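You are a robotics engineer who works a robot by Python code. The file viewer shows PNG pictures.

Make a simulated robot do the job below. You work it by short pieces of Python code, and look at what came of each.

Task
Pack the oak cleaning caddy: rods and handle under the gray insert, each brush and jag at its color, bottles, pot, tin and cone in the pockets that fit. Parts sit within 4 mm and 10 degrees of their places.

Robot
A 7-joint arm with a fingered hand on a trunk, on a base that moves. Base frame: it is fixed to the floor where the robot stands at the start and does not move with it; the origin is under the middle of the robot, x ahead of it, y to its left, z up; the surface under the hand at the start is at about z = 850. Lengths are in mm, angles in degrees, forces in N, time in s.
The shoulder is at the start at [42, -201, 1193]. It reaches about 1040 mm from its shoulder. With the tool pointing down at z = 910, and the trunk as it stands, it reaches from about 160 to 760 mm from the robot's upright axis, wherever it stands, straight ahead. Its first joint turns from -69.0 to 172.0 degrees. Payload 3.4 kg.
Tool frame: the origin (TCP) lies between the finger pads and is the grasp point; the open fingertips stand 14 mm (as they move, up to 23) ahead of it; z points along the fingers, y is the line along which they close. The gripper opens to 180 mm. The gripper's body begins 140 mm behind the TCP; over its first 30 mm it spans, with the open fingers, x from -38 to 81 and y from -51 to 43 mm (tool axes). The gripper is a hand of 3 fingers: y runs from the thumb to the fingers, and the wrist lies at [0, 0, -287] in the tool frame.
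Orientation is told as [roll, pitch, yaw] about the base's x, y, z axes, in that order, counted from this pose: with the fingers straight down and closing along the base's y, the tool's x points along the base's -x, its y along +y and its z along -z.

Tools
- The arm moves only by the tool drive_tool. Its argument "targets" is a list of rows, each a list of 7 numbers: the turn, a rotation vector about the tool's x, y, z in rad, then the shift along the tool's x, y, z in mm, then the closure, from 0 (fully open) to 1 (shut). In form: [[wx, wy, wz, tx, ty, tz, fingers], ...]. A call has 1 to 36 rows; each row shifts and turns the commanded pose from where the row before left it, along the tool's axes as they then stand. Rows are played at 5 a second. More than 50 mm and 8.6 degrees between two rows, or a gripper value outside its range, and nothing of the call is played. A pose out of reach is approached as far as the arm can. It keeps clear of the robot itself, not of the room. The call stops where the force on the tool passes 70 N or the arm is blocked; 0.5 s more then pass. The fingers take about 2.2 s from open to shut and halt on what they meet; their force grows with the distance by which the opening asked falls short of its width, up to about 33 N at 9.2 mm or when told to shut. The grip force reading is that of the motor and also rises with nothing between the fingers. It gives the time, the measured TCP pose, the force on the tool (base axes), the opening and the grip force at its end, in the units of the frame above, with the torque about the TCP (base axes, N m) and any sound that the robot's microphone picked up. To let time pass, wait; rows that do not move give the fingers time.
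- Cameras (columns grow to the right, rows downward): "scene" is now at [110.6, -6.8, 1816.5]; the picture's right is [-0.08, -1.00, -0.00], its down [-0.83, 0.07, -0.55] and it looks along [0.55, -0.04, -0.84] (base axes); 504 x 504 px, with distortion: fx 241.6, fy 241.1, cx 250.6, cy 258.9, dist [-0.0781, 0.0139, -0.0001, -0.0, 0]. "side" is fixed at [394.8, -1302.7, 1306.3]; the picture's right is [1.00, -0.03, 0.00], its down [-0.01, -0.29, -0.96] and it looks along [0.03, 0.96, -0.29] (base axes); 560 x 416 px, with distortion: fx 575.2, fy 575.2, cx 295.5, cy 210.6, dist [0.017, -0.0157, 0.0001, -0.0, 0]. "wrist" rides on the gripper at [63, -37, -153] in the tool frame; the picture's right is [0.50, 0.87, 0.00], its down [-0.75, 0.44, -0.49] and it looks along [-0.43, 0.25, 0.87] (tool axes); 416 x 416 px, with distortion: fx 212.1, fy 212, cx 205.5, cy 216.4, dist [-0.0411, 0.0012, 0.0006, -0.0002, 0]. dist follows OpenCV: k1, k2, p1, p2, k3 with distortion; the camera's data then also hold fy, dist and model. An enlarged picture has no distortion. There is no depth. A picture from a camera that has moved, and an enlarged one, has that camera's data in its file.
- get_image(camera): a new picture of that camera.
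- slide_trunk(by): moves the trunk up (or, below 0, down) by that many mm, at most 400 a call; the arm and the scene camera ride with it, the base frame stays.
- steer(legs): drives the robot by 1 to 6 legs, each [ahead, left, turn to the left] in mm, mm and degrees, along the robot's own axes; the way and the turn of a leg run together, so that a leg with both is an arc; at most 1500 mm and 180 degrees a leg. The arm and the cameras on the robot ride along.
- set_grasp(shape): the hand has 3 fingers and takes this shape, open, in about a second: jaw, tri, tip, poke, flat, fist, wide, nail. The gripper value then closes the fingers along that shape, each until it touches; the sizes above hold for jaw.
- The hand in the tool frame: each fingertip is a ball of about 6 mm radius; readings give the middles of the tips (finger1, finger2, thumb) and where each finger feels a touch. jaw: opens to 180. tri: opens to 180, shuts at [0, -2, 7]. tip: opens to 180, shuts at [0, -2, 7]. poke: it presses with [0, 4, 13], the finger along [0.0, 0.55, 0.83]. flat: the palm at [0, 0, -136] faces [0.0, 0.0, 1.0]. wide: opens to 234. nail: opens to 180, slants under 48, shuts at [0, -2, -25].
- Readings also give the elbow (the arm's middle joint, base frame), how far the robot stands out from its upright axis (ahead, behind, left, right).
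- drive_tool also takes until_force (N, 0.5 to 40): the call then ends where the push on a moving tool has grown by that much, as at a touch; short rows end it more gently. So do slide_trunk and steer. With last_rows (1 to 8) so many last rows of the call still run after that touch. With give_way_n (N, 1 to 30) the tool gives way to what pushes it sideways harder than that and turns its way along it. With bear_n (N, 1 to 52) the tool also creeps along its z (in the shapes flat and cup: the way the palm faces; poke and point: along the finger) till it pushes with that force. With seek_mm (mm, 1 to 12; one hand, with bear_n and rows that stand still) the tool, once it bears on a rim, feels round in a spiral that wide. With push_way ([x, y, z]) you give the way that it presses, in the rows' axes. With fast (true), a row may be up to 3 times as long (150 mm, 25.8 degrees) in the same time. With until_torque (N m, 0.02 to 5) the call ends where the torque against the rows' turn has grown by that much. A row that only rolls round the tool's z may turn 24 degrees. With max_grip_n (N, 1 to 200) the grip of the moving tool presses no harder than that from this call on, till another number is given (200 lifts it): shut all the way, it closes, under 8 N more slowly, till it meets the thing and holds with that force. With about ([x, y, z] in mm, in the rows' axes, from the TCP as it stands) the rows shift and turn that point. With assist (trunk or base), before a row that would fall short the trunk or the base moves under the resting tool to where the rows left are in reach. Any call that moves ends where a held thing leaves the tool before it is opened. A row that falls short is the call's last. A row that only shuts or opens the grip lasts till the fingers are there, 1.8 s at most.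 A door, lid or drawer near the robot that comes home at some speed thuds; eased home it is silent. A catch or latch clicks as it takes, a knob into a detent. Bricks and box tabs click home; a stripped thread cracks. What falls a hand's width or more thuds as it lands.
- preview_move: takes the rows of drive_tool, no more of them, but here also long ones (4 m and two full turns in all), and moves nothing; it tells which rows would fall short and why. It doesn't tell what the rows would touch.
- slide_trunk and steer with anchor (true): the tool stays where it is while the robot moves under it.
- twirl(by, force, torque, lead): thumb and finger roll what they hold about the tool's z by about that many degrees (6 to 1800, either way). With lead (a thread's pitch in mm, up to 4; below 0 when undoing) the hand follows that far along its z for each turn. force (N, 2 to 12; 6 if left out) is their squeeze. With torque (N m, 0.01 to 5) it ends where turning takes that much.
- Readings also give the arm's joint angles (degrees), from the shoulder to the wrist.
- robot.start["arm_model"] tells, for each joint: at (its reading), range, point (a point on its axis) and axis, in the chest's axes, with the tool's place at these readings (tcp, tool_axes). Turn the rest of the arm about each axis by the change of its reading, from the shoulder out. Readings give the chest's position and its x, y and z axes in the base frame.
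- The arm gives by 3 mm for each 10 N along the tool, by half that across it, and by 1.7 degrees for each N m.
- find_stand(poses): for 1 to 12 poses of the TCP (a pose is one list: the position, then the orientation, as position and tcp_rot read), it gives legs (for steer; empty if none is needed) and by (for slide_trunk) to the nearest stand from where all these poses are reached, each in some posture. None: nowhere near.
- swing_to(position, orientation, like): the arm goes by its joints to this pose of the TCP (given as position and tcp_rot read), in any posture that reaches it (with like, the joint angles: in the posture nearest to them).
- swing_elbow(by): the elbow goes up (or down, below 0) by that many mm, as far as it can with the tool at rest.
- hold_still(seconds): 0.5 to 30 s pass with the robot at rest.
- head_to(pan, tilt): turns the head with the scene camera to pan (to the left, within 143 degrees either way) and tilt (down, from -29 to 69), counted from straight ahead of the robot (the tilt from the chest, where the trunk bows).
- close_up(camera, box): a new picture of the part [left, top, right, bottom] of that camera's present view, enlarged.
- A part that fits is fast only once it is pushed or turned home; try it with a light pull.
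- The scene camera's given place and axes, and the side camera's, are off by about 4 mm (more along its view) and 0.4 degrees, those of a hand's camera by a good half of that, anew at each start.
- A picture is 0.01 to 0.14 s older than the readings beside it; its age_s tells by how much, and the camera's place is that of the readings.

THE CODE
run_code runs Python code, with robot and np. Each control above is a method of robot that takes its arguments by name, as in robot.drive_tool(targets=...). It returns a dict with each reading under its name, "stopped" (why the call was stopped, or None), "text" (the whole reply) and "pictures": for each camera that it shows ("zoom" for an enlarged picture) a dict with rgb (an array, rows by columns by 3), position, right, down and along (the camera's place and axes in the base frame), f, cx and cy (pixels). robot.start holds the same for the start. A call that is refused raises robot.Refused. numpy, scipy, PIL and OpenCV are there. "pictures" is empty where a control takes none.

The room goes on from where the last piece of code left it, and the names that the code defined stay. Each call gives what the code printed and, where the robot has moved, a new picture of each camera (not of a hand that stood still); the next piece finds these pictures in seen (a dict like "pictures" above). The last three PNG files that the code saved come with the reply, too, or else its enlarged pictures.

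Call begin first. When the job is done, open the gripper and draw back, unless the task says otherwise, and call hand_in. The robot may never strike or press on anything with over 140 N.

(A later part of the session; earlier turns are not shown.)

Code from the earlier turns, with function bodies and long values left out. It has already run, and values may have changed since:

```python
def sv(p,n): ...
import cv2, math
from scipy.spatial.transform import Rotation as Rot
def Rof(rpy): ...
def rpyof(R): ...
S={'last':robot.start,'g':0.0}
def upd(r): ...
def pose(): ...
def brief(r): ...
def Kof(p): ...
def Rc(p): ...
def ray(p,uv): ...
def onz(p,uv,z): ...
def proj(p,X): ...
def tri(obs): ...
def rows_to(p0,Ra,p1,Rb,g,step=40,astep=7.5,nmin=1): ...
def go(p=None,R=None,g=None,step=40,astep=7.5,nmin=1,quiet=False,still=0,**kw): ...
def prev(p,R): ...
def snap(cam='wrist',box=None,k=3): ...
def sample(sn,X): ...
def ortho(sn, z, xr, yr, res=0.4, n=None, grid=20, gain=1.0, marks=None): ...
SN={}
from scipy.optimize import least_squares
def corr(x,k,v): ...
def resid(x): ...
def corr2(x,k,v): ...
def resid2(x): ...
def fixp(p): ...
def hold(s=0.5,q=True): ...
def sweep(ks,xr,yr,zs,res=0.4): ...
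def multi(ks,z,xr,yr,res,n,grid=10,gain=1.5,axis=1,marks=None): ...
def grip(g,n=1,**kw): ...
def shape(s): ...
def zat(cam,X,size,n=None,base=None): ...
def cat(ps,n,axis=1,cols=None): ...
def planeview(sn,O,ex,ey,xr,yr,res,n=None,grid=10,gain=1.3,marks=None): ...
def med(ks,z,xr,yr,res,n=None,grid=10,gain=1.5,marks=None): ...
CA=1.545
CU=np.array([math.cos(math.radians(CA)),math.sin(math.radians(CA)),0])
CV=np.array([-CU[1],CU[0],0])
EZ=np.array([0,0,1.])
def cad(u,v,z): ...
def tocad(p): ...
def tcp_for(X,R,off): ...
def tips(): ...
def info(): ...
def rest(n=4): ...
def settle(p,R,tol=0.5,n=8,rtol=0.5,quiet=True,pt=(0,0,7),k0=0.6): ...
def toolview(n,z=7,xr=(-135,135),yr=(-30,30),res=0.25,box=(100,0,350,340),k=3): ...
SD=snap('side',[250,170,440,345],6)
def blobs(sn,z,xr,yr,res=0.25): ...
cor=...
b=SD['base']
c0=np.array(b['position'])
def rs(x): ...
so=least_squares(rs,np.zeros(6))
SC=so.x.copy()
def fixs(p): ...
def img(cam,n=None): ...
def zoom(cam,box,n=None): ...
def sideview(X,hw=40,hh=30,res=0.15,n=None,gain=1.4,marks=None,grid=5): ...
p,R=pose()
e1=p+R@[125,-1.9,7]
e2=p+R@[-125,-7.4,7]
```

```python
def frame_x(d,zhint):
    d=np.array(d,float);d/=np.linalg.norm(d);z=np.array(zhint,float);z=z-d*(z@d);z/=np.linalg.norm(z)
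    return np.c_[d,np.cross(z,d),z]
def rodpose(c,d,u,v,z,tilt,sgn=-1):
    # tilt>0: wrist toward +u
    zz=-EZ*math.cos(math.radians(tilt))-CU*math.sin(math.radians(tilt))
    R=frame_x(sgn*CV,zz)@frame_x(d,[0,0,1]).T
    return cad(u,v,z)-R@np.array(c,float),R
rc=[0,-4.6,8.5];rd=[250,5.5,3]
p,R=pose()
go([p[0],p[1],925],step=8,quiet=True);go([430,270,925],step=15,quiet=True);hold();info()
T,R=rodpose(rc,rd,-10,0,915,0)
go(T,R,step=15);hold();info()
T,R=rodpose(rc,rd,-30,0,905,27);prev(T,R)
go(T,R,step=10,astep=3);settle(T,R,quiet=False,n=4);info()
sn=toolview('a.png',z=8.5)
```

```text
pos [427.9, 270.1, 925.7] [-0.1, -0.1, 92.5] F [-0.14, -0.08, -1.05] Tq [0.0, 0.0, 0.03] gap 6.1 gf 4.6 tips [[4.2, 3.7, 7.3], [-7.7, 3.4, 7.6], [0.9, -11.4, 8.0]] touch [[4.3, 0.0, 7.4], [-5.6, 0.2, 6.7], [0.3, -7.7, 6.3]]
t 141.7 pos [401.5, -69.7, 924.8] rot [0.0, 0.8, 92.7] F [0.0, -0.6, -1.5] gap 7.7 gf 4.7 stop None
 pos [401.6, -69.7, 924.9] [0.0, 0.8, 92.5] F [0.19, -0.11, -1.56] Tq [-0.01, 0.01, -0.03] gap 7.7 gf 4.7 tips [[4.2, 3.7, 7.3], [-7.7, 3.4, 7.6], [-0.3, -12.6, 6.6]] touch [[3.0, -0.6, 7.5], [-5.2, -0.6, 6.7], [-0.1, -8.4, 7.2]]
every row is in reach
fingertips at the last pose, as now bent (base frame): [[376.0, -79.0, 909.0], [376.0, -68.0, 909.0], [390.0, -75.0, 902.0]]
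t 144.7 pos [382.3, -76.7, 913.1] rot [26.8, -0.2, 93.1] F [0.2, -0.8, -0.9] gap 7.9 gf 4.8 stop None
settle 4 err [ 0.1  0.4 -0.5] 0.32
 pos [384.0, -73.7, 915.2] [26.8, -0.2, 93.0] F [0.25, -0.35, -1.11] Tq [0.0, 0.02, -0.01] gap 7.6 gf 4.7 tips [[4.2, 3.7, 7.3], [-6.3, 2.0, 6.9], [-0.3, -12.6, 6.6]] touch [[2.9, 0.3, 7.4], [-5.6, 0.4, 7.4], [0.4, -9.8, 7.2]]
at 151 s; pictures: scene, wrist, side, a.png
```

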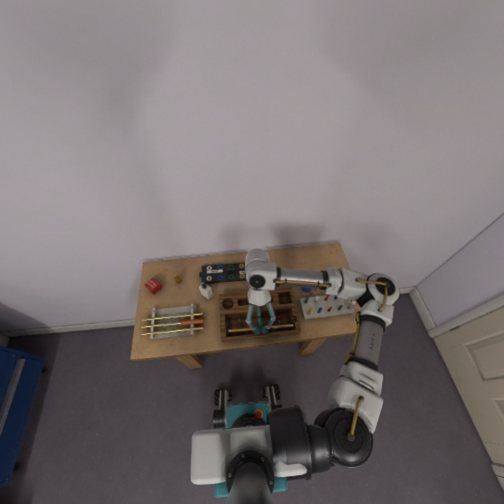

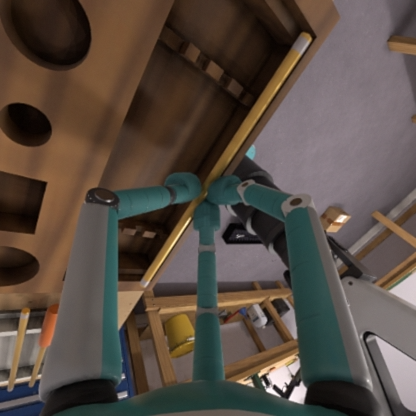

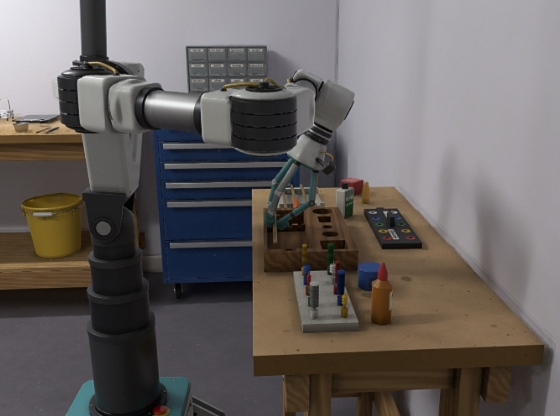

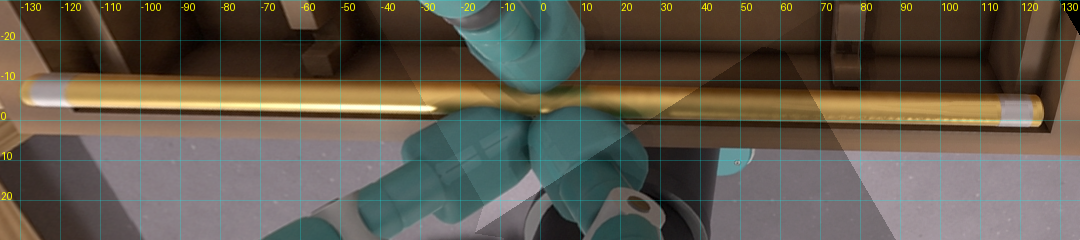

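```python
p,R=pose()
e1=cad(-30,-125,905);e2=cad(-30,125,905);print(e1,e2)
cat([sideview(e1,marks=[e1]),sideview(e2,marks=[e2])],'a.png')
L=[planeview(sn,p+R[:,2]*8.5,R[:,0],R[:,1],xr,[-20,10],0.08,grid=5,gain=1.2) for xr in [(-140,-105),(100,135)]]
cat(L,'b.png')
```

```text
[ 387.7 -198.3  905. ] [380.9  51.6 905. ]
at 151 s; pictures: a.png, b.png
```

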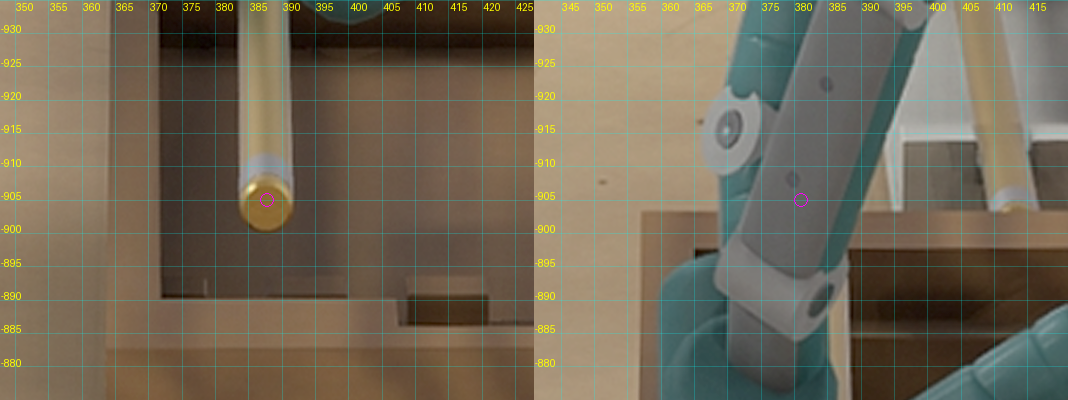

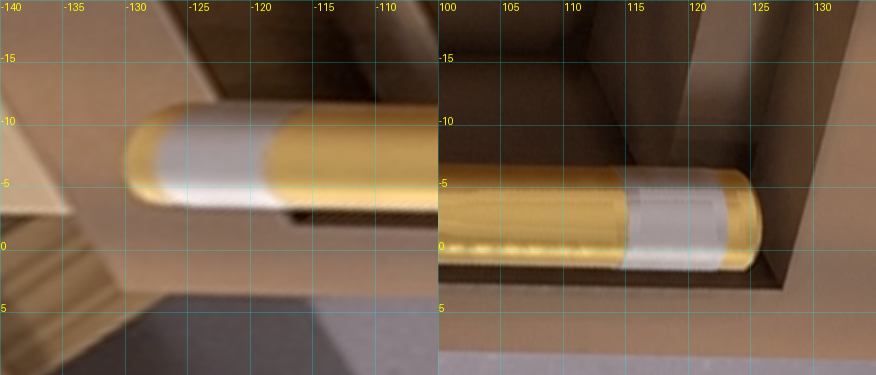

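```python
rc=[0.6,-4.8,8.5]
T,R=rodpose(rc,rd,-29,0,892,27);go(T,R,step=3,until_force=2);settle(T,R,n=3,quiet=False);info()
T,R=rodpose(rc,rd,-29.5,0,881,27);go(T,R,step=2,until_force=2);hold();info()
def rodnow(c=None,d=None):
    p,R=pose();c=np.array(rc if c is None else c);d=np.array(rd if d is None else d,float);d/=np.linalg.norm(d)
    print('rod',[tocad(p+R@(c+s*d)) for s in (-125,0,125)])
rodnow()
sn=snap('wrist',[100,0,350,340],3)
planeview(sn,cad(0,0,878),-CV,-CU,[-140,140],[-10,60],0.25,'a.png',gain=1.6);
```

```text
t 152.4 pos [385.1, -73.1, 901.2] rot [27.0, 0.2, 93.1] F [1.3, -0.1, -1.1] gap 7.6 gf 5.2 stop None
settle 3 err [-0.6  0.6  1. ] 0.34
 pos [385.5, -73.3, 900.8] [27.0, 0.3, 93.2] F [-0.15, -0.03, -0.96] Tq [-0.01, 0.02, 0.01] gap 7.6 gf 4.9 tips [[4.2, 3.7, 7.3], [-6.3, 2.0, 6.9], [-0.3, -12.6, 6.6]] touch [[3.3, 0.5, 6.7], [-4.6, -0.1, 7.1], [0.5, -8.0, 7.4]]
t 157.9 pos [384.1, -73.1, 891.8] rot [27.2, 0.3, 92.6] F [0.1, -0.2, -1.3] gap 7.6 gf 5.0 stop None
 pos [383.8, -72.9, 891.5] [27.2, 0.3, 92.6] F [0.33, 0.38, -0.51] Tq [0.01, 0.01, 0.03] gap 7.6 gf 5.2 tips [[4.2, 3.7, 7.3], [-6.3, 2.0, 6.9], [-0.3, -12.6, 6.6]] touch [[3.5, 0.2, 6.9], [-5.1, -0.7, 6.7], [-0.6, -9.0, 7.5]]
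rod [array([-29.3, 124.8, 881.2]), array([-30.1,  -0.2, 881.7]), array([ -30.9, -125.2,  882.3])]
at 158 s; pictures: scene, wrist, side, a.png
```

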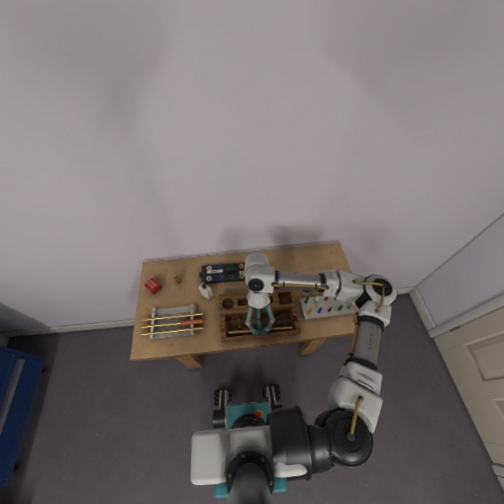

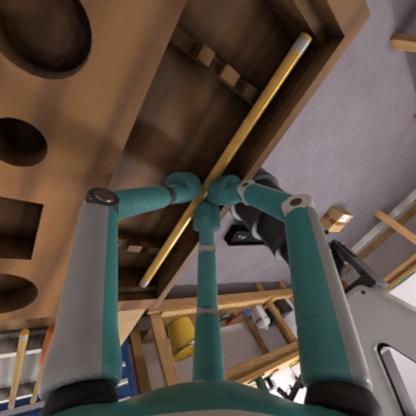

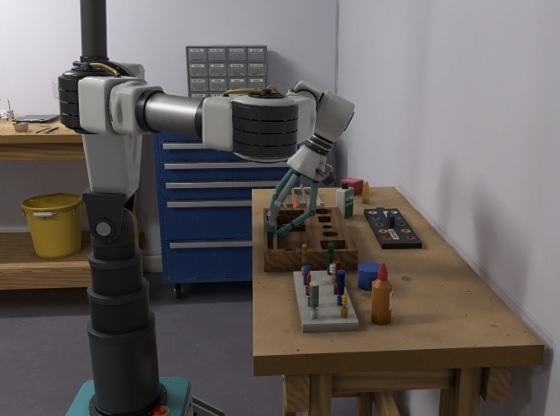

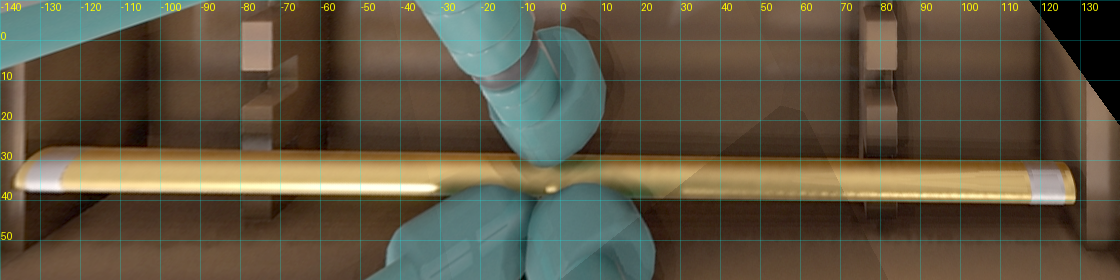

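```python
T,R=rodpose(rc,rd,-32.5,0,880,27);go(T,R,step=1,until_force=2);rest();info();rodnow()
T,R=rodpose(rc,rd,-32.5,0,871.5,27);go(T,R,step=1.5,until_force=2);rest();info();rodnow()
sn=snap('wrist',[100,0,350,340],3)
planeview(sn,cad(0,0,873),-CV,-CU,[-140,140],[-10,60],0.25,'a.png',gain=1.6);
```

```text
t 159.6 pos [381.7, -72.6, 890.0] rot [27.0, -0.5, 93.2] F [0.2, 0.4, -1.1] gap 7.6 gf 5.3 stop None
 pos [381.6, -72.7, 890.0] [27.1, -0.4, 93.3] F [0.83, 0.22, -0.39] Tq [0.01, -0.02, 0.0] gap 7.7 gf 5.0 tips [[4.2, 3.7, 7.3], [-6.3, 2.0, 6.9], [0.2, -13.2, 6.5]] touch [[3.4, 0.7, 6.9], [-7.0, 1.7, 7.1], [0.8, -9.1, 7.1]]
rod [array([-33. , 125.2, 881.2]), array([-32.3,   0.2, 880.2]), array([ -31.6, -124.8,  879.3])]
t 161.8 pos [381.0, -72.2, 883.2] rot [27.3, 0.0, 93.1] F [1.0, -0.2, -0.7] gap 7.8 gf 4.8 stop stopped in row 6: the force on the tool changed by as much as was asked; the commanded pose now lies on the row's line, as far along as the tool got
 pos [381.0, -72.2, 883.2] [27.2, 0.0, 93.1] F [0.99, -0.5, 0.21] Tq [0.02, 0.03, -0.01] gap 7.8 gf 4.2 tips [[3.4, 3.1, 7.1], [-6.6, 3.1, 6.9], [0.2, -13.2, 6.5]] touch [[2.9, -0.2, 7.1], [-5.7, 1.9, 7.3], [0.4, -9.1, 7.6]]
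rod [array([-33.1, 125.6, 873.5]), array([-32.9,   0.6, 873.4]), array([ -32.6, -124.4,  873.4])]
at 162 s; pictures: scene, wrist, side, a.png
```

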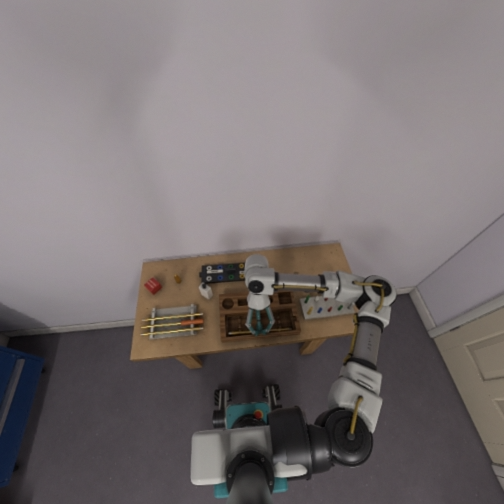

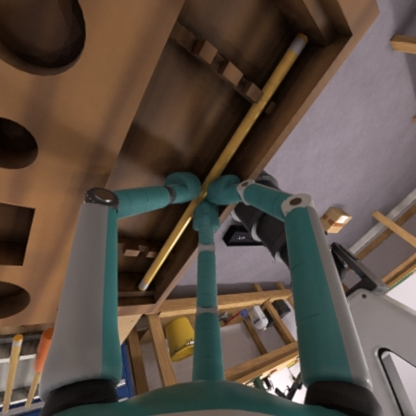

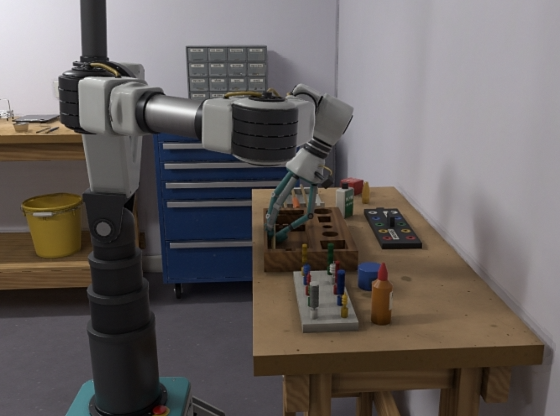

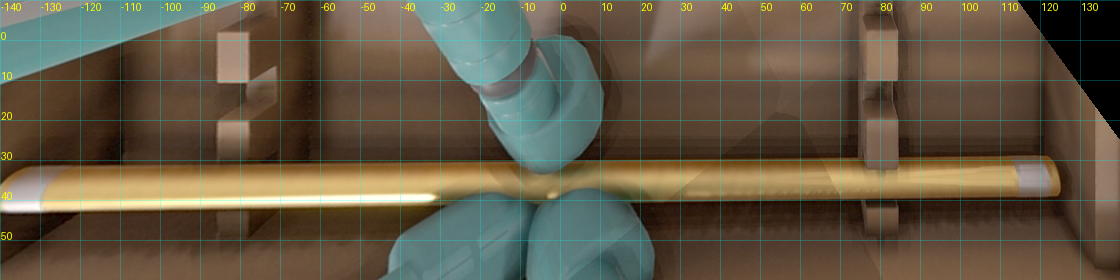

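```python
SN['t1']=snap('wrist',[0,0,416,416],3)
POK={'pot':(501.75,49.5),'rect':(503.4,-14.4),'cone':(505,-70.1),'oil':(506.3,-120.1),'tin':(508.2,-187)}
mk=list(POK.values())+[(456.25,64.1),(463.4,-206.75),(365,61.75),(372.5,-209.25)]
ortho(SN['t1'],894,[345,565],[-240,100],0.3,'a.png',grid=10,gain=1.6,marks=mk)
p,R=pose();print(R.T@(SN['t1']['base']['position']-p))
e1=cad(-33,-125,872);e2=cad(-33,80,872)
cat([sideview(e1,marks=[e1]),sideview(e2,marks=[e2])],'b.png')
```

```text
[  62.4  -36.9 -157.6]
at 162 s; pictures: a.png, b.png
```

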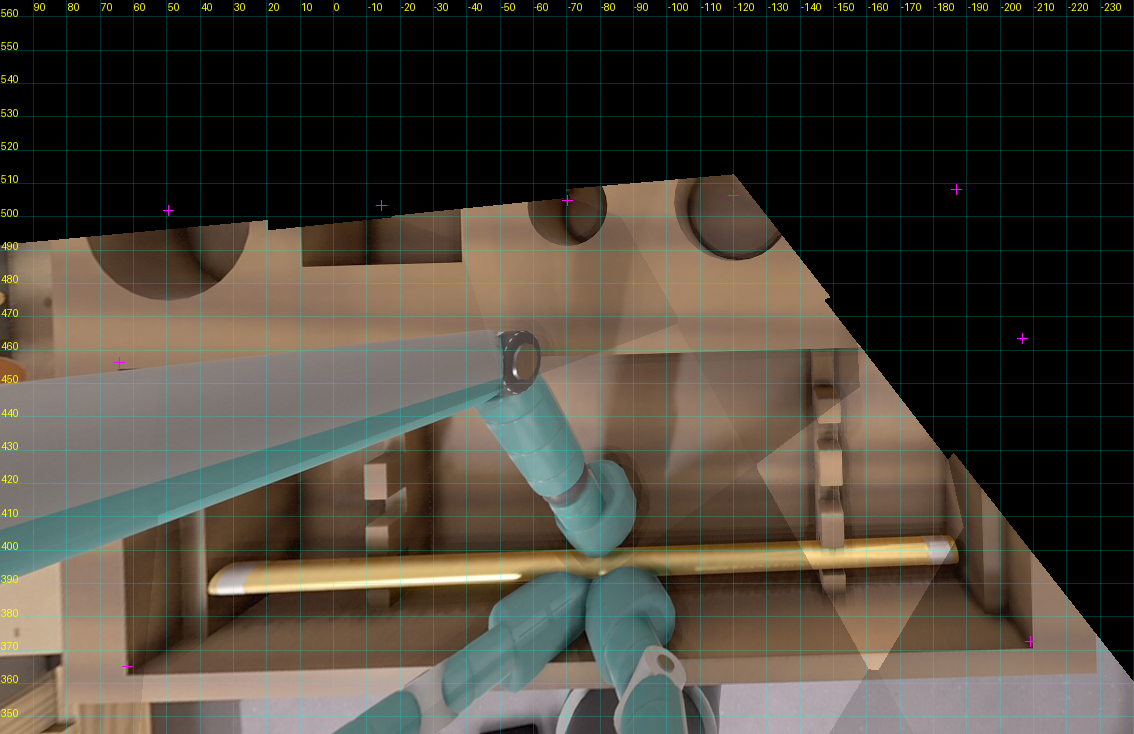

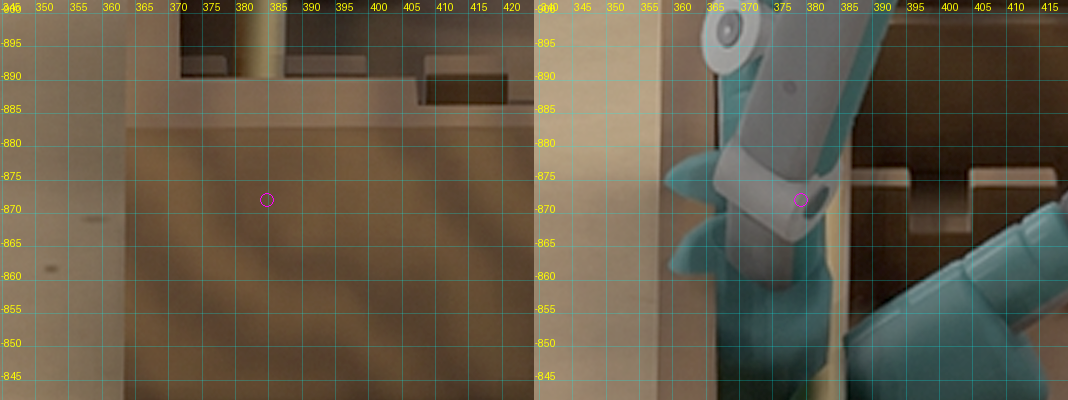

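```python
p,R=pose()
go(p-CU*1.5,R,step=0.75,until_force=2.5);rest();info();rodnow()
for g in [0.94,0.92]:
    grip(g,2);hold();info()
sn=snap('wrist',[100,0,350,340],3)
planeview(sn,cad(0,0,871.3),-CV,-CU,[-140,140],[-10,60],0.25,'a.png',gain=1.6);
```

```text
t 163.1 pos [380.3, -72.6, 886.5] rot [27.2, 0.0, 93.1] F [2.4, 0.1, -0.8] gap 7.9 gf 5.3 stop None
 pos [380.2, -72.7, 886.6] [27.2, -0.1, 93.1] F [2.65, 0.59, -0.83] Tq [0.0, -0.01, 0.0] gap 7.9 gf 4.8 tips [[3.4, 3.1, 7.1], [-6.1, 1.5, 6.7], [0.2, -13.2, 6.5]] touch [[2.8, -0.3, 6.4], [-8.1, 1.2, 6.8], [0.4, -9.0, 7.1]]
rod [array([-34. , 125.1, 877.1]), array([-33.7,   0.1, 876.8]), array([ -33.4, -124.9,  876.5])]
 pos [379.9, -72.7, 886.6] [27.2, 0.0, 93.1] F [2.53, 0.16, 0.11] Tq [-0.01, 0.01, -0.01] gap 11.6 gf 0.1 tips [[5.0, 2.9, 6.3], [-7.1, 1.8, 6.3], [0.2, -16.2, 6.9]] touch [[8.0, 4.7, 6.7], [-10.9, 5.1, 7.0], [0.1, -11.4, 6.8]]
 pos [380.5, -73.2, 885.1] [27.2, 0.0, 93.1] F [2.33, 0.22, -0.03] Tq [0.01, -0.01, 0.01] gap 16.0 gf 5.2 tips [[3.5, 1.6, 5.1], [-6.2, 1.8, 5.1], [0.1, -14.2, 6.0]] touch [None, [-6.9, 2.8, 5.9], [-0.3, -10.3, 6.9]]
at 166 s; pictures: scene, wrist, side, a.png
```

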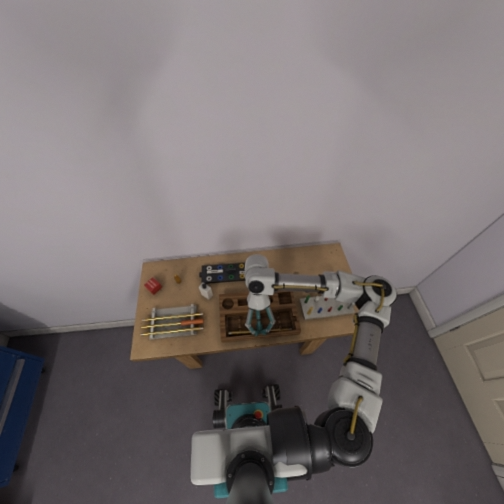

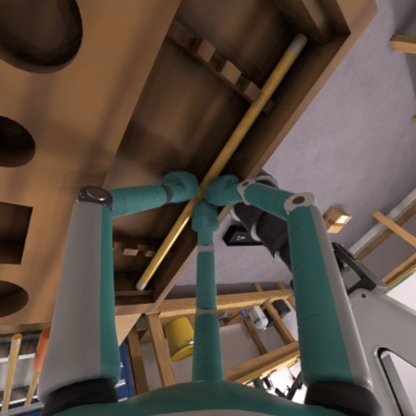

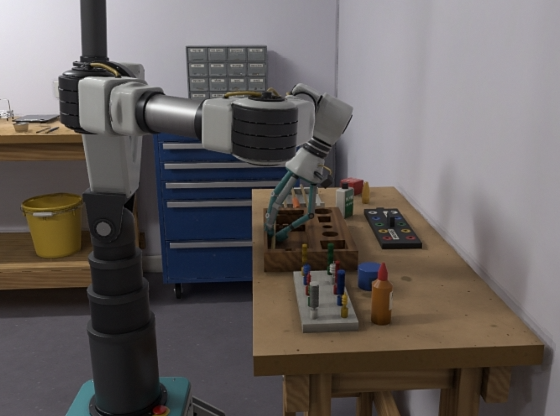

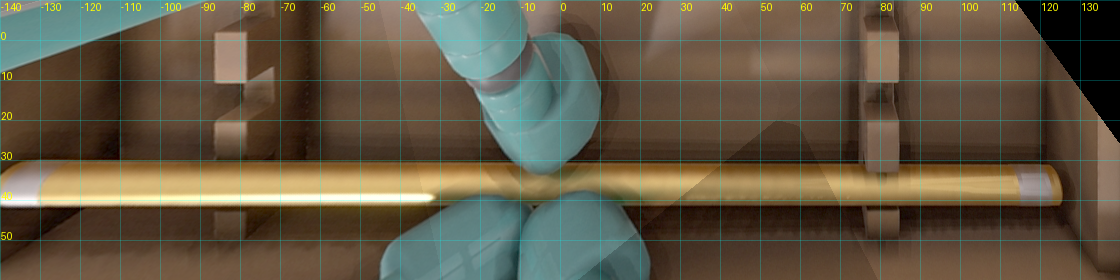

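```python
hold();info()
p,R=pose()
r=go(p+CU*2.5+EZ*2,R,g=0.9,step=1.5,still=2);hold();info()
r=go(pose()[0]+CU*2+EZ*25,R,step=4,until_force=3);hold();info()
T=cad(0,0,960);go(T,[0,0,91.5]);rest()
sn=snap('wrist',[60,0,350,340],3)
planeview(sn,cad(0,0,873),-CV,-CU,[-140,140],[-55,55],0.25,'a.png',gain=1.6);
ortho(sn,894,[345,565],[-240,100],0.3,'b.png',grid=10,gain=1.6,marks=mk);
```

```text
pos [380.7, -73.4, 885.4] [27.2, 0.0, 93.1] F [1.83, 0.38, 1.14] Tq [0.01, 0.01, -0.03] gap 12.5 gf 1.8 tips [[3.3, 3.6, 6.3], [-7.2, 1.6, 6.5], [0.2, -15.2, 7.1]] touch [[1.1, 0.2, 6.8], [-8.9, 4.1, 7.5], [-0.2, -9.6, 8.3]]
t 168.5 pos [382.3, -72.5, 887.5] rot [27.2, 0.0, 93.1] F [1.1, 0.4, -0.5] gap 17.6 gf 0.1 stop None
 pos [382.6, -72.5, 887.5] [27.2, 0.0, 93.1] F [2.45, -0.26, 0.01] Tq [-0.01, -0.02, -0.01] gap 18.2 gf 0.1 tips [[10.6, 5.9, 5.8], [-11.6, 4.9, 6.4], [0.2, -15.2, 7.1]] touch [[17.9, 14.2, 7.2], [-19.3, 13.2, 7.0], None]
t 171.0 pos [384.4, -71.7, 913.0] rot [27.2, 0.0, 93.1] F [0.9, -0.1, -0.6] gap 17.8 gf 0.0 stop None
 pos [384.4, -71.6, 912.9] [27.3, 0.0, 93.1] F [-0.02, 0.28, 0.09] Tq [0.03, 0.01, -0.02] gap 18.0 gf 0.0 tips [[13.3, 8.0, 6.7], [-13.4, 7.6, 9.0], [0.1, -15.8, 8.0]] touch None
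t 172.8 pos [413.9, -72.5, 959.2] rot [-0.1, -0.3, 91.4] F [-0.2, 0.9, -0.6] gap 18.0 gf 0.2 stop None
at 173 s; pictures: scene, wrist, side, a.png, b.png
```

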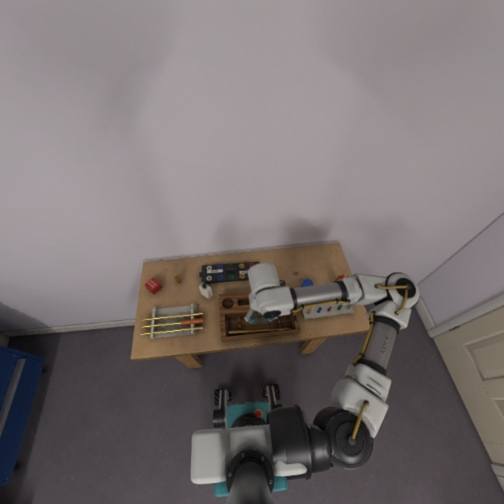

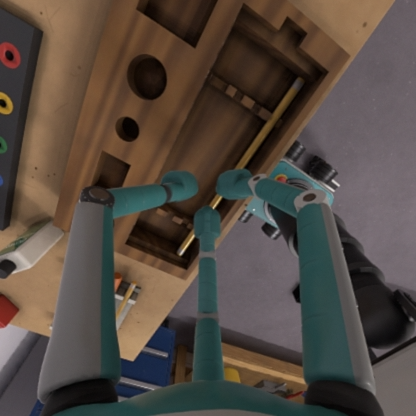

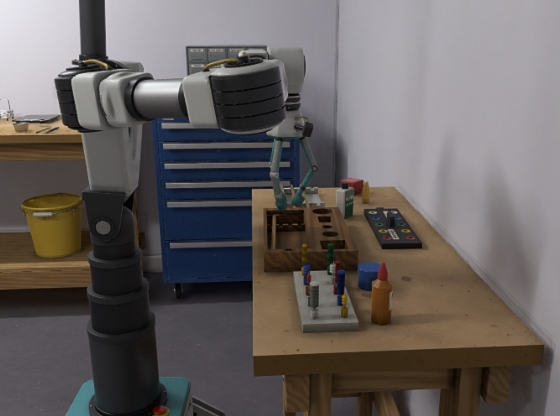

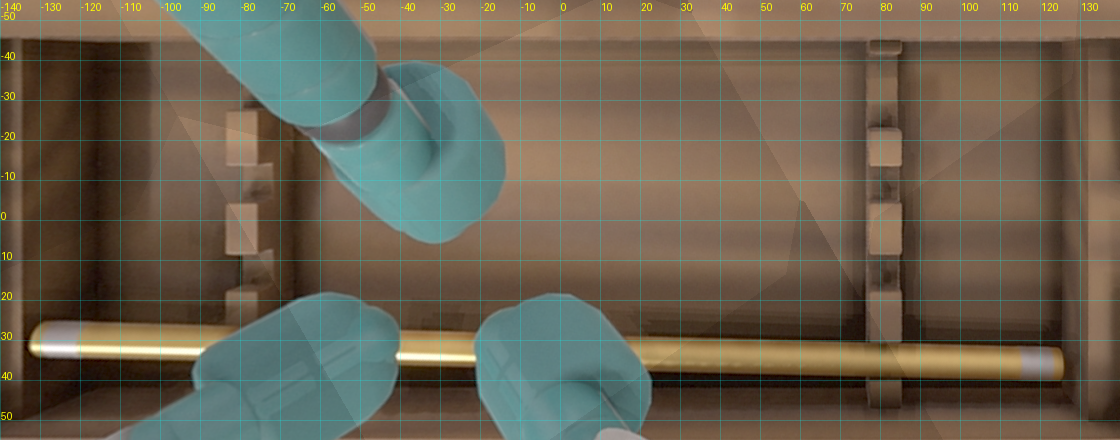

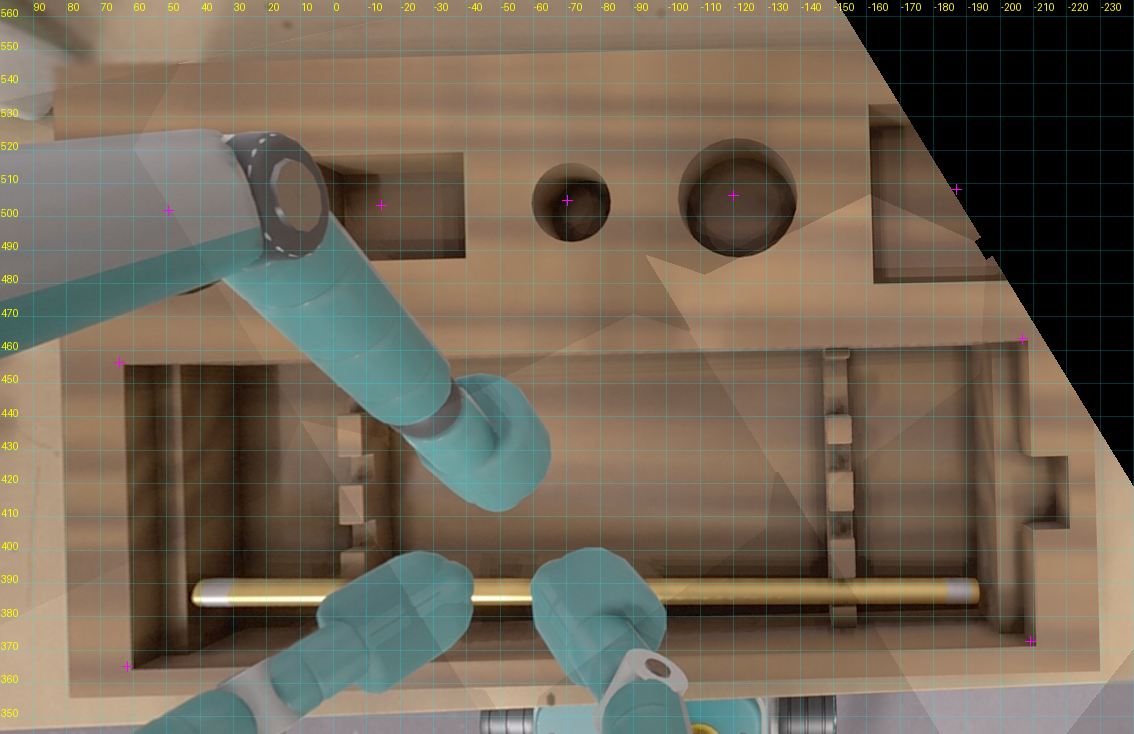

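```python
Rc90=Rof([0,0,90+CA])
grip(0.96,2)
go(cad(-8,55,910),Rc90);go(cad(-8,55,885),Rc90,step=5,until_force=3);settle(cad(-8,55,885),Rc90,n=3,tol=0.8);info()
r=go(cad(-21.5,55,885),Rc90,step=1.5,until_force=1.8);rest();info();print(tocad(pose()[0]))
go(cad(-12,55,886),Rc90,step=3);go(cad(0,0,970),Rc90,g=0.6);rest()
sn=snap('wrist',[60,0,350,340],3)
planeview(sn,cad(0,0,872),-CV,-CU,[-140,140],[-55,55],0.25,'a.png',gain=1.6);
sideview(cad(0,76,875),55,25,0.12,'b.png',gain=1.8);
```

```text
t 175.4 pos [404.9, -17.8, 908.6] rot [-0.3, 0.5, 91.4] F [0.5, -0.8, -0.1] gap 6.1 gf 0.1 stop None
t 176.9 pos [405.1, -19.0, 886.8] rot [0.2, 0.0, 91.4] F [0.5, -0.1, 0.4] gap 6.1 gf 0.0 stop None
 pos [405.3, -17.4, 885.5] [0.2, 0.0, 91.4] F [0.44, 0.09, 0.22] Tq [0.0, -0.03, -0.02] gap 6.1 gf 0.0 tips [[8.3, 4.0, 7.2], [-9.1, 4.8, 8.9], [0.1, -10.1, 7.3]] touch None
t 180.8 pos [392.3, -18.1, 884.0] rot [-0.3, -0.3, 91.8] F [0.2, 0.2, 0.4] gap 6.1 gf 0.1 stop None
 pos [392.3, -18.0, 884.1] [-0.2, -0.3, 91.8] F [0.47, -0.21, 0.19] Tq [0.02, 0.04, -0.02] gap 6.1 gf 0.0 tips [[8.3, 4.0, 7.2], [-8.4, 4.7, 6.8], [0.1, -10.1, 7.3]] touch [None, [-12.9, 11.6, 10.3], None]
[-20.5  55.1 884.1]
t 182.3 pos [400.4, -18.6, 886.2] rot [-0.1, 0.1, 91.4] F [0.4, 0.0, -0.1] gap 6.3 gf 0.1 stop None
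t 183.4 pos [413.6, -71.2, 968.2] rot [-0.1, 0.0, 91.4] F [-0.3, 0.2, 0.4] gap 71.2 gf 0.2 stop None
at 184 s; pictures: scene, wrist, side, a.png, b.png
```

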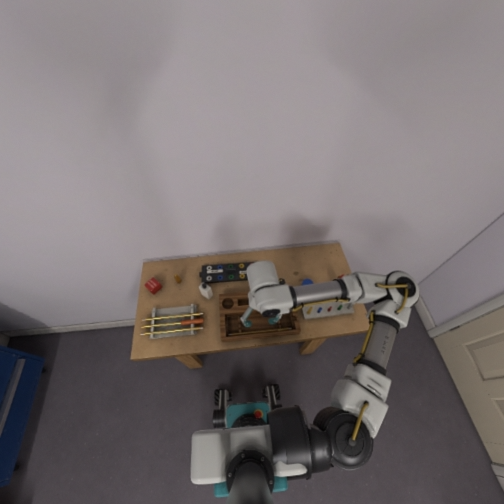

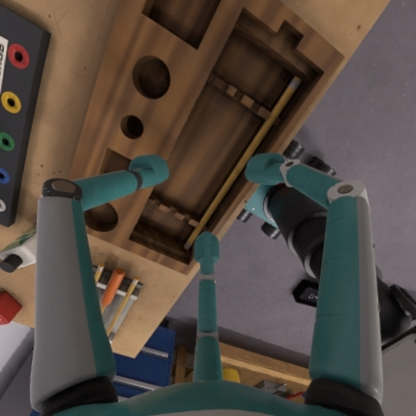

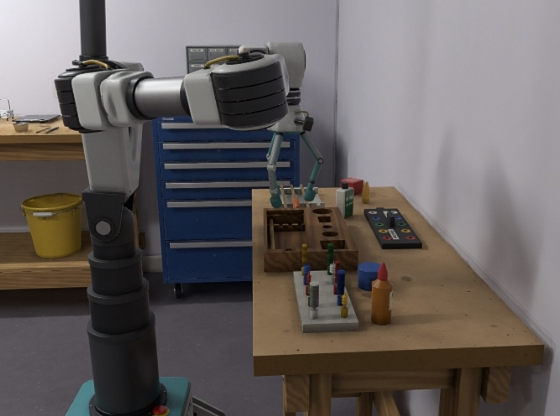

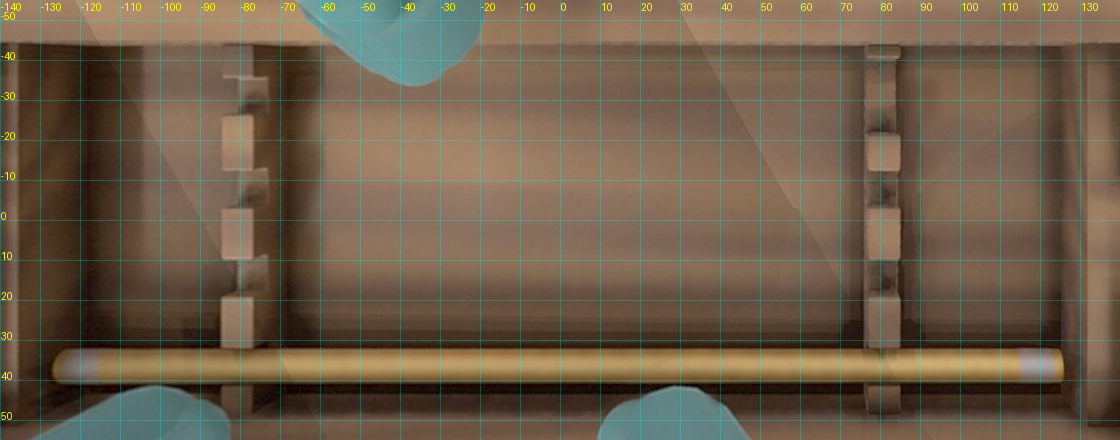

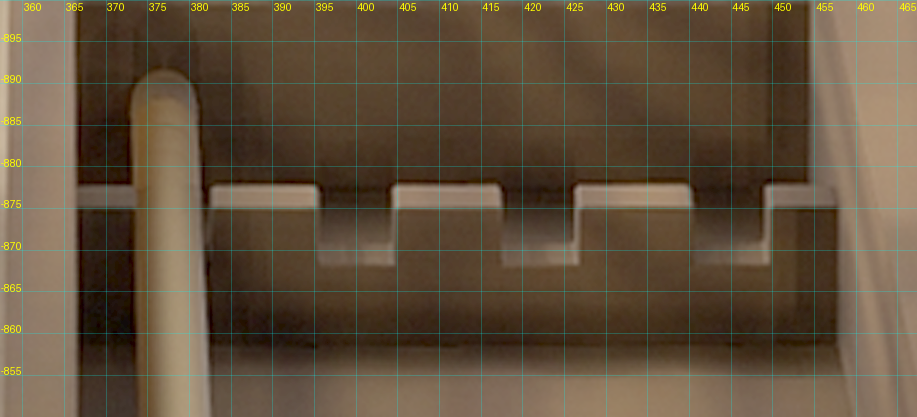

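```python
grip(0.885,1)
go([430,100,990],[0,0,0]);Rh=Rof([0,0,-87.4]);go([440,278,990],Rh)
T=tcp_for([439,278,870],Rh,[0,-3.3,7]);go(T+[0,0,25],Rh);settle(T+[0,0,25],Rh,n=3,tol=0.8,quiet=False);print(S['last']['joint angles'])
sn=snap('wrist',[60,0,380,340],3)
ortho(sn,869.5,[380,525],[140,420],0.25,'a.png',grid=10,gain=1.2,marks=[(439,278)]);
```

```text
t 189.4 pos [428.7, 99.2, 991.7] rot [-0.1, 0.3, 0.2] F [0.6, 0.2, 0.2] gap 19.3 gf 0.2 stop None
t 192.4 pos [439.7, 281.1, 990.3] rot [0.3, 0.1, -87.3] F [0.1, -0.5, 0.1] gap 19.3 gf 0.1 stop None
t 193.6 pos [442.5, 276.0, 900.4] rot [0.0, 0.1, -87.4] F [0.4, -0.7, -0.2] gap 19.3 gf 0.0 stop None
settle 3 err [-0.8  1.   0.4] 0.14
[103.3, -13.2, -100.2, 88.4, 99.9, -78.1, 97.1]
at 198 s; pictures: scene, wrist, side, a.png
```

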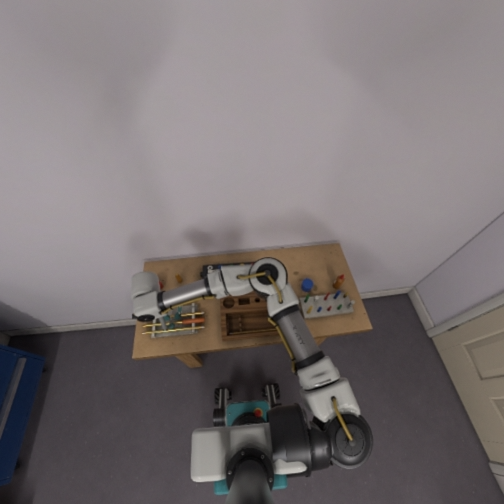

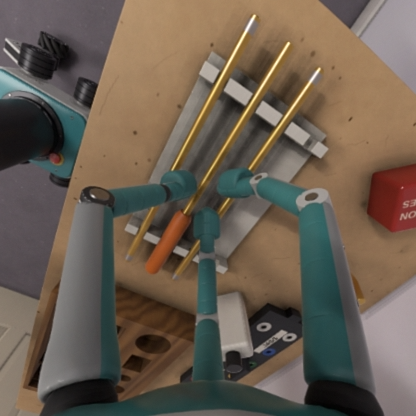

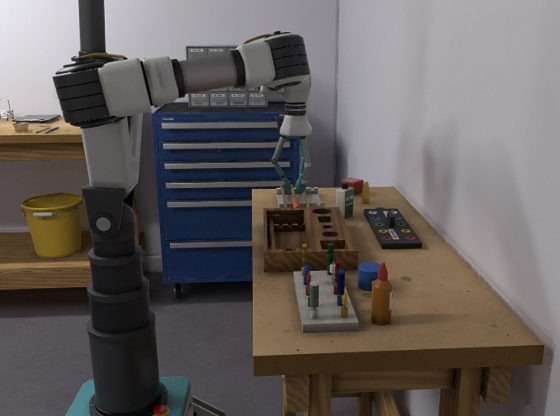

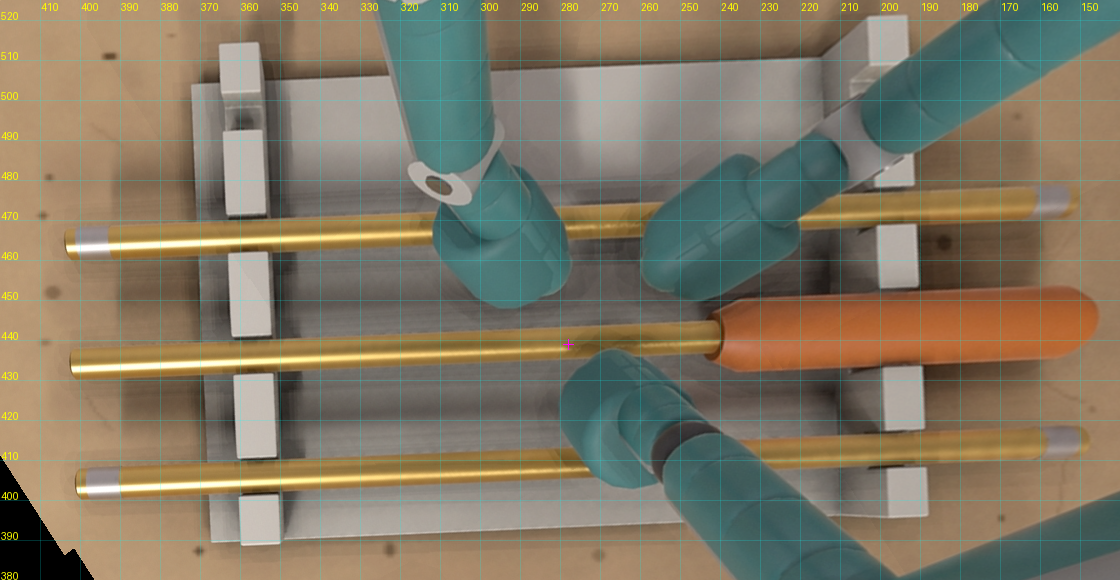

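```python
def pinch(X,R,gopen=0.885,force=5,off=(0,-3.3,7)):
    T=tcp_for(X,R,off)
    r=go(T+[0,0,1],R,step=4,until_force=4)
    settle(T,R,tol=np.array([0.8,0.8,0.4]),quiet=False,n=10)
    grip(1.0,3,max_grip_n=force);grip(1.0,2);hold();info()
pinch([440.3,270,869.8],Rh)
SN['h0']=snap('wrist',[100,0,350,340],3)
go(pose()[0]+[0,0,4],step=2);hold(1);info()
SN['h1']=snap('wrist',[100,0,350,340],3)
multi(['h0','h1'],869.5,[415,465],[140,420],0.25,'a.png',gain=1.2,axis=0)
a=zoom('side',[265,165,358,234],'c.png')
```

```text
t 200.1 pos [444.6, 272.3, 879.6] rot [-0.1, 0.1, -87.4] F [0.7, 0.0, 1.2] gap 19.3 gf 0.0 stop None
settle 4 err [0.3 0.2 0.4] 0.14
 pos [444.2, 270.6, 877.6] [-0.1, 0.1, -87.4] F [0.26, -0.2, 0.1] Tq [0.0, 0.02, 0.0] gap 7.9 gf 4.6 tips [[5.1, 3.8, 5.2], [-6.2, 4.3, 5.7], [-0.2, -12.1, 7.5]] touch [[4.0, 1.1, 7.1], [-3.7, 1.3, 6.8], [-0.2, -8.2, 7.1]]
t 207.6 pos [444.4, 269.5, 880.7] rot [-0.1, 0.1, -87.4] F [0.2, -0.9, -0.4] gap 7.8 gf 4.8 stop None
 pos [444.8, 269.4, 881.0] [-0.1, 0.1, -87.4] F [0.06, 0.08, -0.45] Tq [0.0, -0.01, -0.02] gap 7.8 gf 5.3 tips [[5.7, 5.3, 6.6], [-5.5, 5.0, 5.8], [-0.2, -12.1, 7.5]] touch [[2.9, 1.0, 6.9], [-4.2, 2.0, 7.3], [0.2, -6.9, 6.8]]
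at 209 s; pictures: scene, wrist, side, a.png, c.png
```

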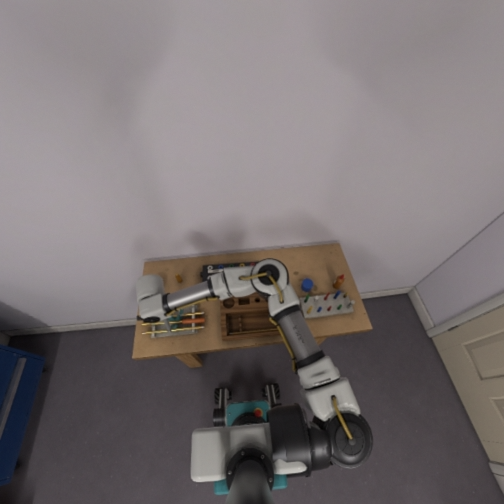

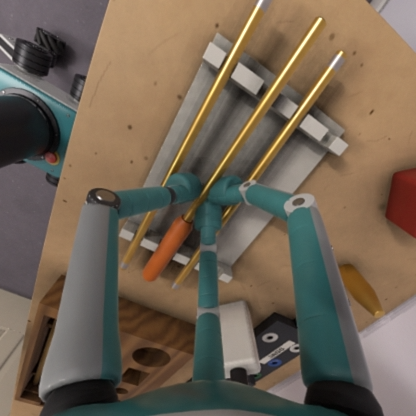

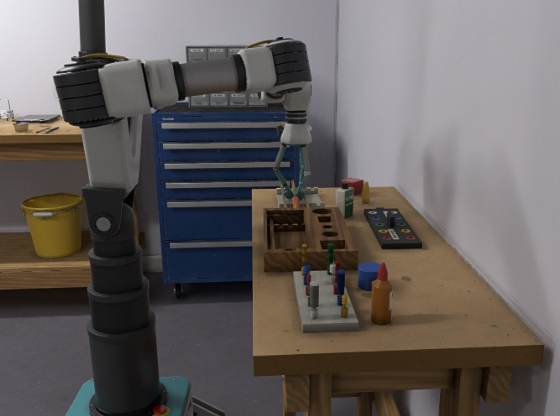

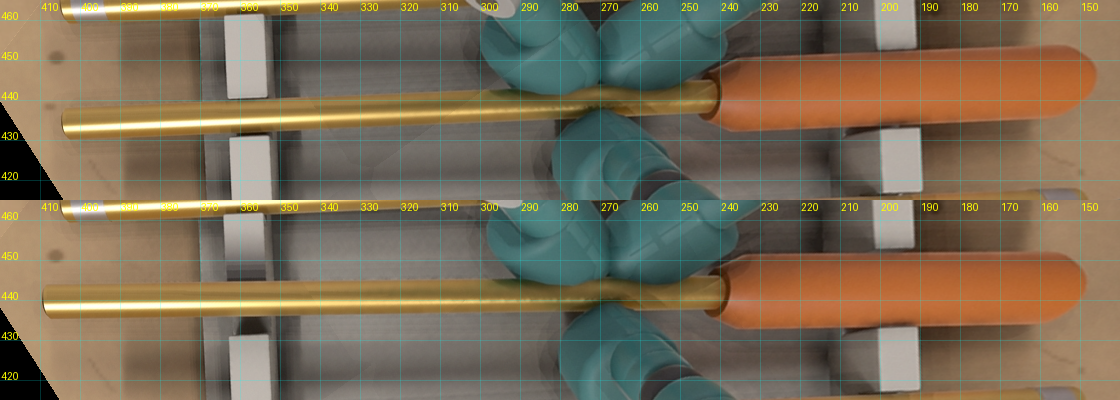

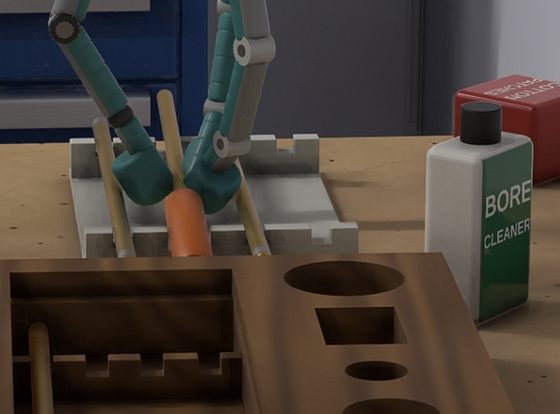

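```python
p,R=pose()
R2=Rot.from_euler('z',2,degrees=True).as_matrix()@R
go(p+[-1.2,0,-1],R2,step=1);hold()
go(pose()[0]+[0,0,-3],step=1,until_force=2);hold();info()
SN['h1']=snap('wrist',[100,0,350,340],3)
multi(['h0','h1'],869.5,[415,465],[140,420],0.25,'a.png',gain=1.2,axis=0)
```

```text
t 209.4 pos [442.8, 270.3, 881.4] rot [-0.3, 0.1, -85.4] F [0.4, 0.5, -1.2] gap 7.8 gf 5.3 stop None
t 210.9 pos [442.9, 269.2, 876.5] rot [-0.3, 0.1, -85.4] F [0.9, -0.2, -0.5] gap 7.8 gf 4.7 stop None
 pos [442.8, 269.2, 876.5] [-0.3, 0.1, -85.4] F [1.02, 0.32, -0.52] Tq [0.02, -0.01, -0.02] gap 7.8 gf 5.1 tips [[5.7, 5.3, 6.6], [-5.5, 5.0, 5.8], [-0.2, -12.1, 7.5]] touch [[3.8, 0.6, 5.7], [-4.8, 1.2, 6.1], [0.6, -7.7, 7.2]]
at 211 s; pictures: scene, wrist, side, a.png
```

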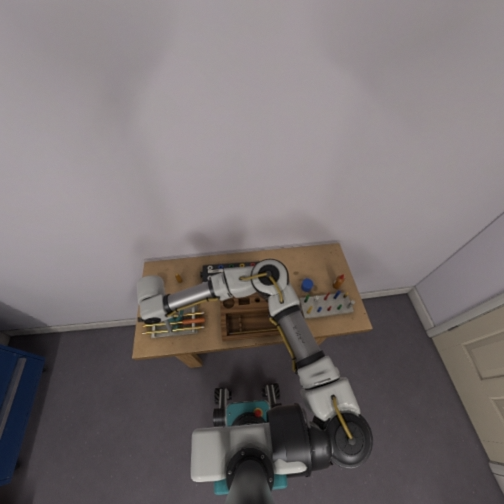

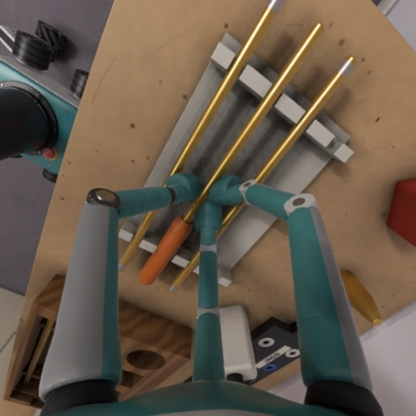

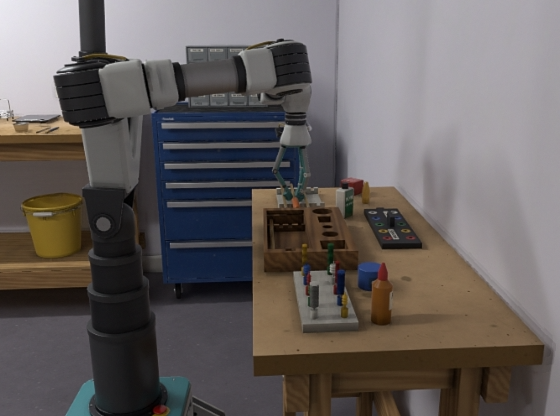

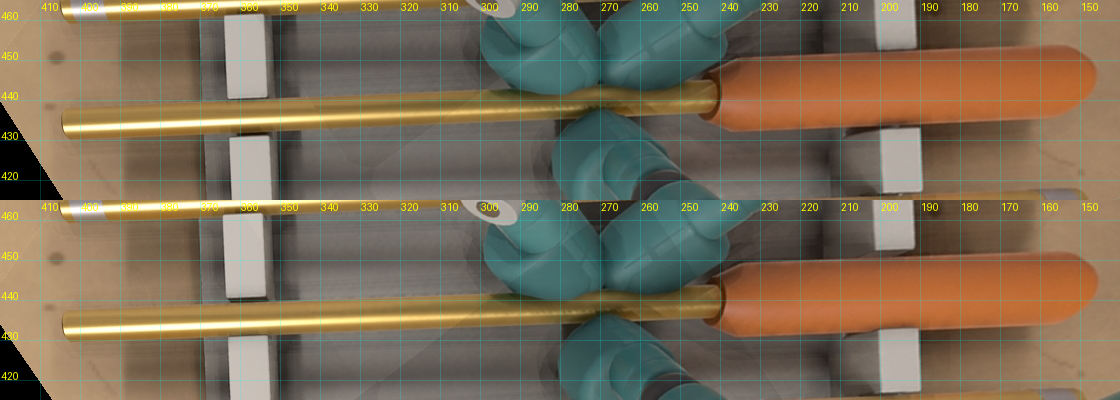

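```python
p,R=pose()
go(p+[-0.3,16,0.3],R,step=3,until_force=3);hold();info()
grip(0.92,2);grip(0.895,2);hold();info()
go(pose()[0]+[0,0,28],step=5,until_force=3)
T=tcp_for([410,277,870],Rh,[0,-3.3,7]);go(T+[0,0,25],Rh,g=0.885);settle(T+[0,0,25],Rh,n=2,tol=0.8,quiet=False)
sn=snap('wrist',[60,0,380,340],3)
ortho(sn,869.5,[380,525],[140,430],0.25,'a.png',grid=10,gain=1.2,marks=[(410,277)]);
```

```text
t 213.1 pos [442.9, 285.8, 878.4] rot [-0.4, 0.0, -85.4] F [-0.4, -0.4, -0.9] gap 7.7 gf 5.0 stop None
 pos [443.1, 285.8, 878.4] [-0.3, 0.1, -85.4] F [0.43, -0.09, -0.14] Tq [0.0, 0.01, -0.02] gap 7.4 gf 5.0 tips [[5.3, 4.1, 5.9], [-4.8, 3.8, 6.3], [-0.2, -12.1, 7.5]] touch [[3.1, 0.2, 7.5], [-3.7, 0.5, 6.6], [-0.9, -7.9, 7.5]]
 pos [443.1, 285.8, 878.6] [-0.3, 0.1, -85.4] F [0.04, -0.22, 0.28] Tq [-0.03, 0.01, 0.02] gap 19.4 gf 0.0 tips [[13.7, 7.9, 7.3], [-14.0, 8.3, 7.2], [0.4, -16.1, 6.8]] touch None
t 217.9 pos [442.5, 286.1, 904.9] rot [-0.3, 0.1, -85.4] F [-0.7, -0.3, -0.2] gap 19.4 gf 0.1 stop None
t 218.7 pos [413.2, 277.0, 904.8] rot [0.3, 0.0, -87.4] F [0.4, -0.3, 1.1] gap 21.1 gf 0.1 stop None
settle 2 err [-0.5 -1.2  0.7] 0.22
at 222 s; pictures: scene, wrist, side, a.png
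```

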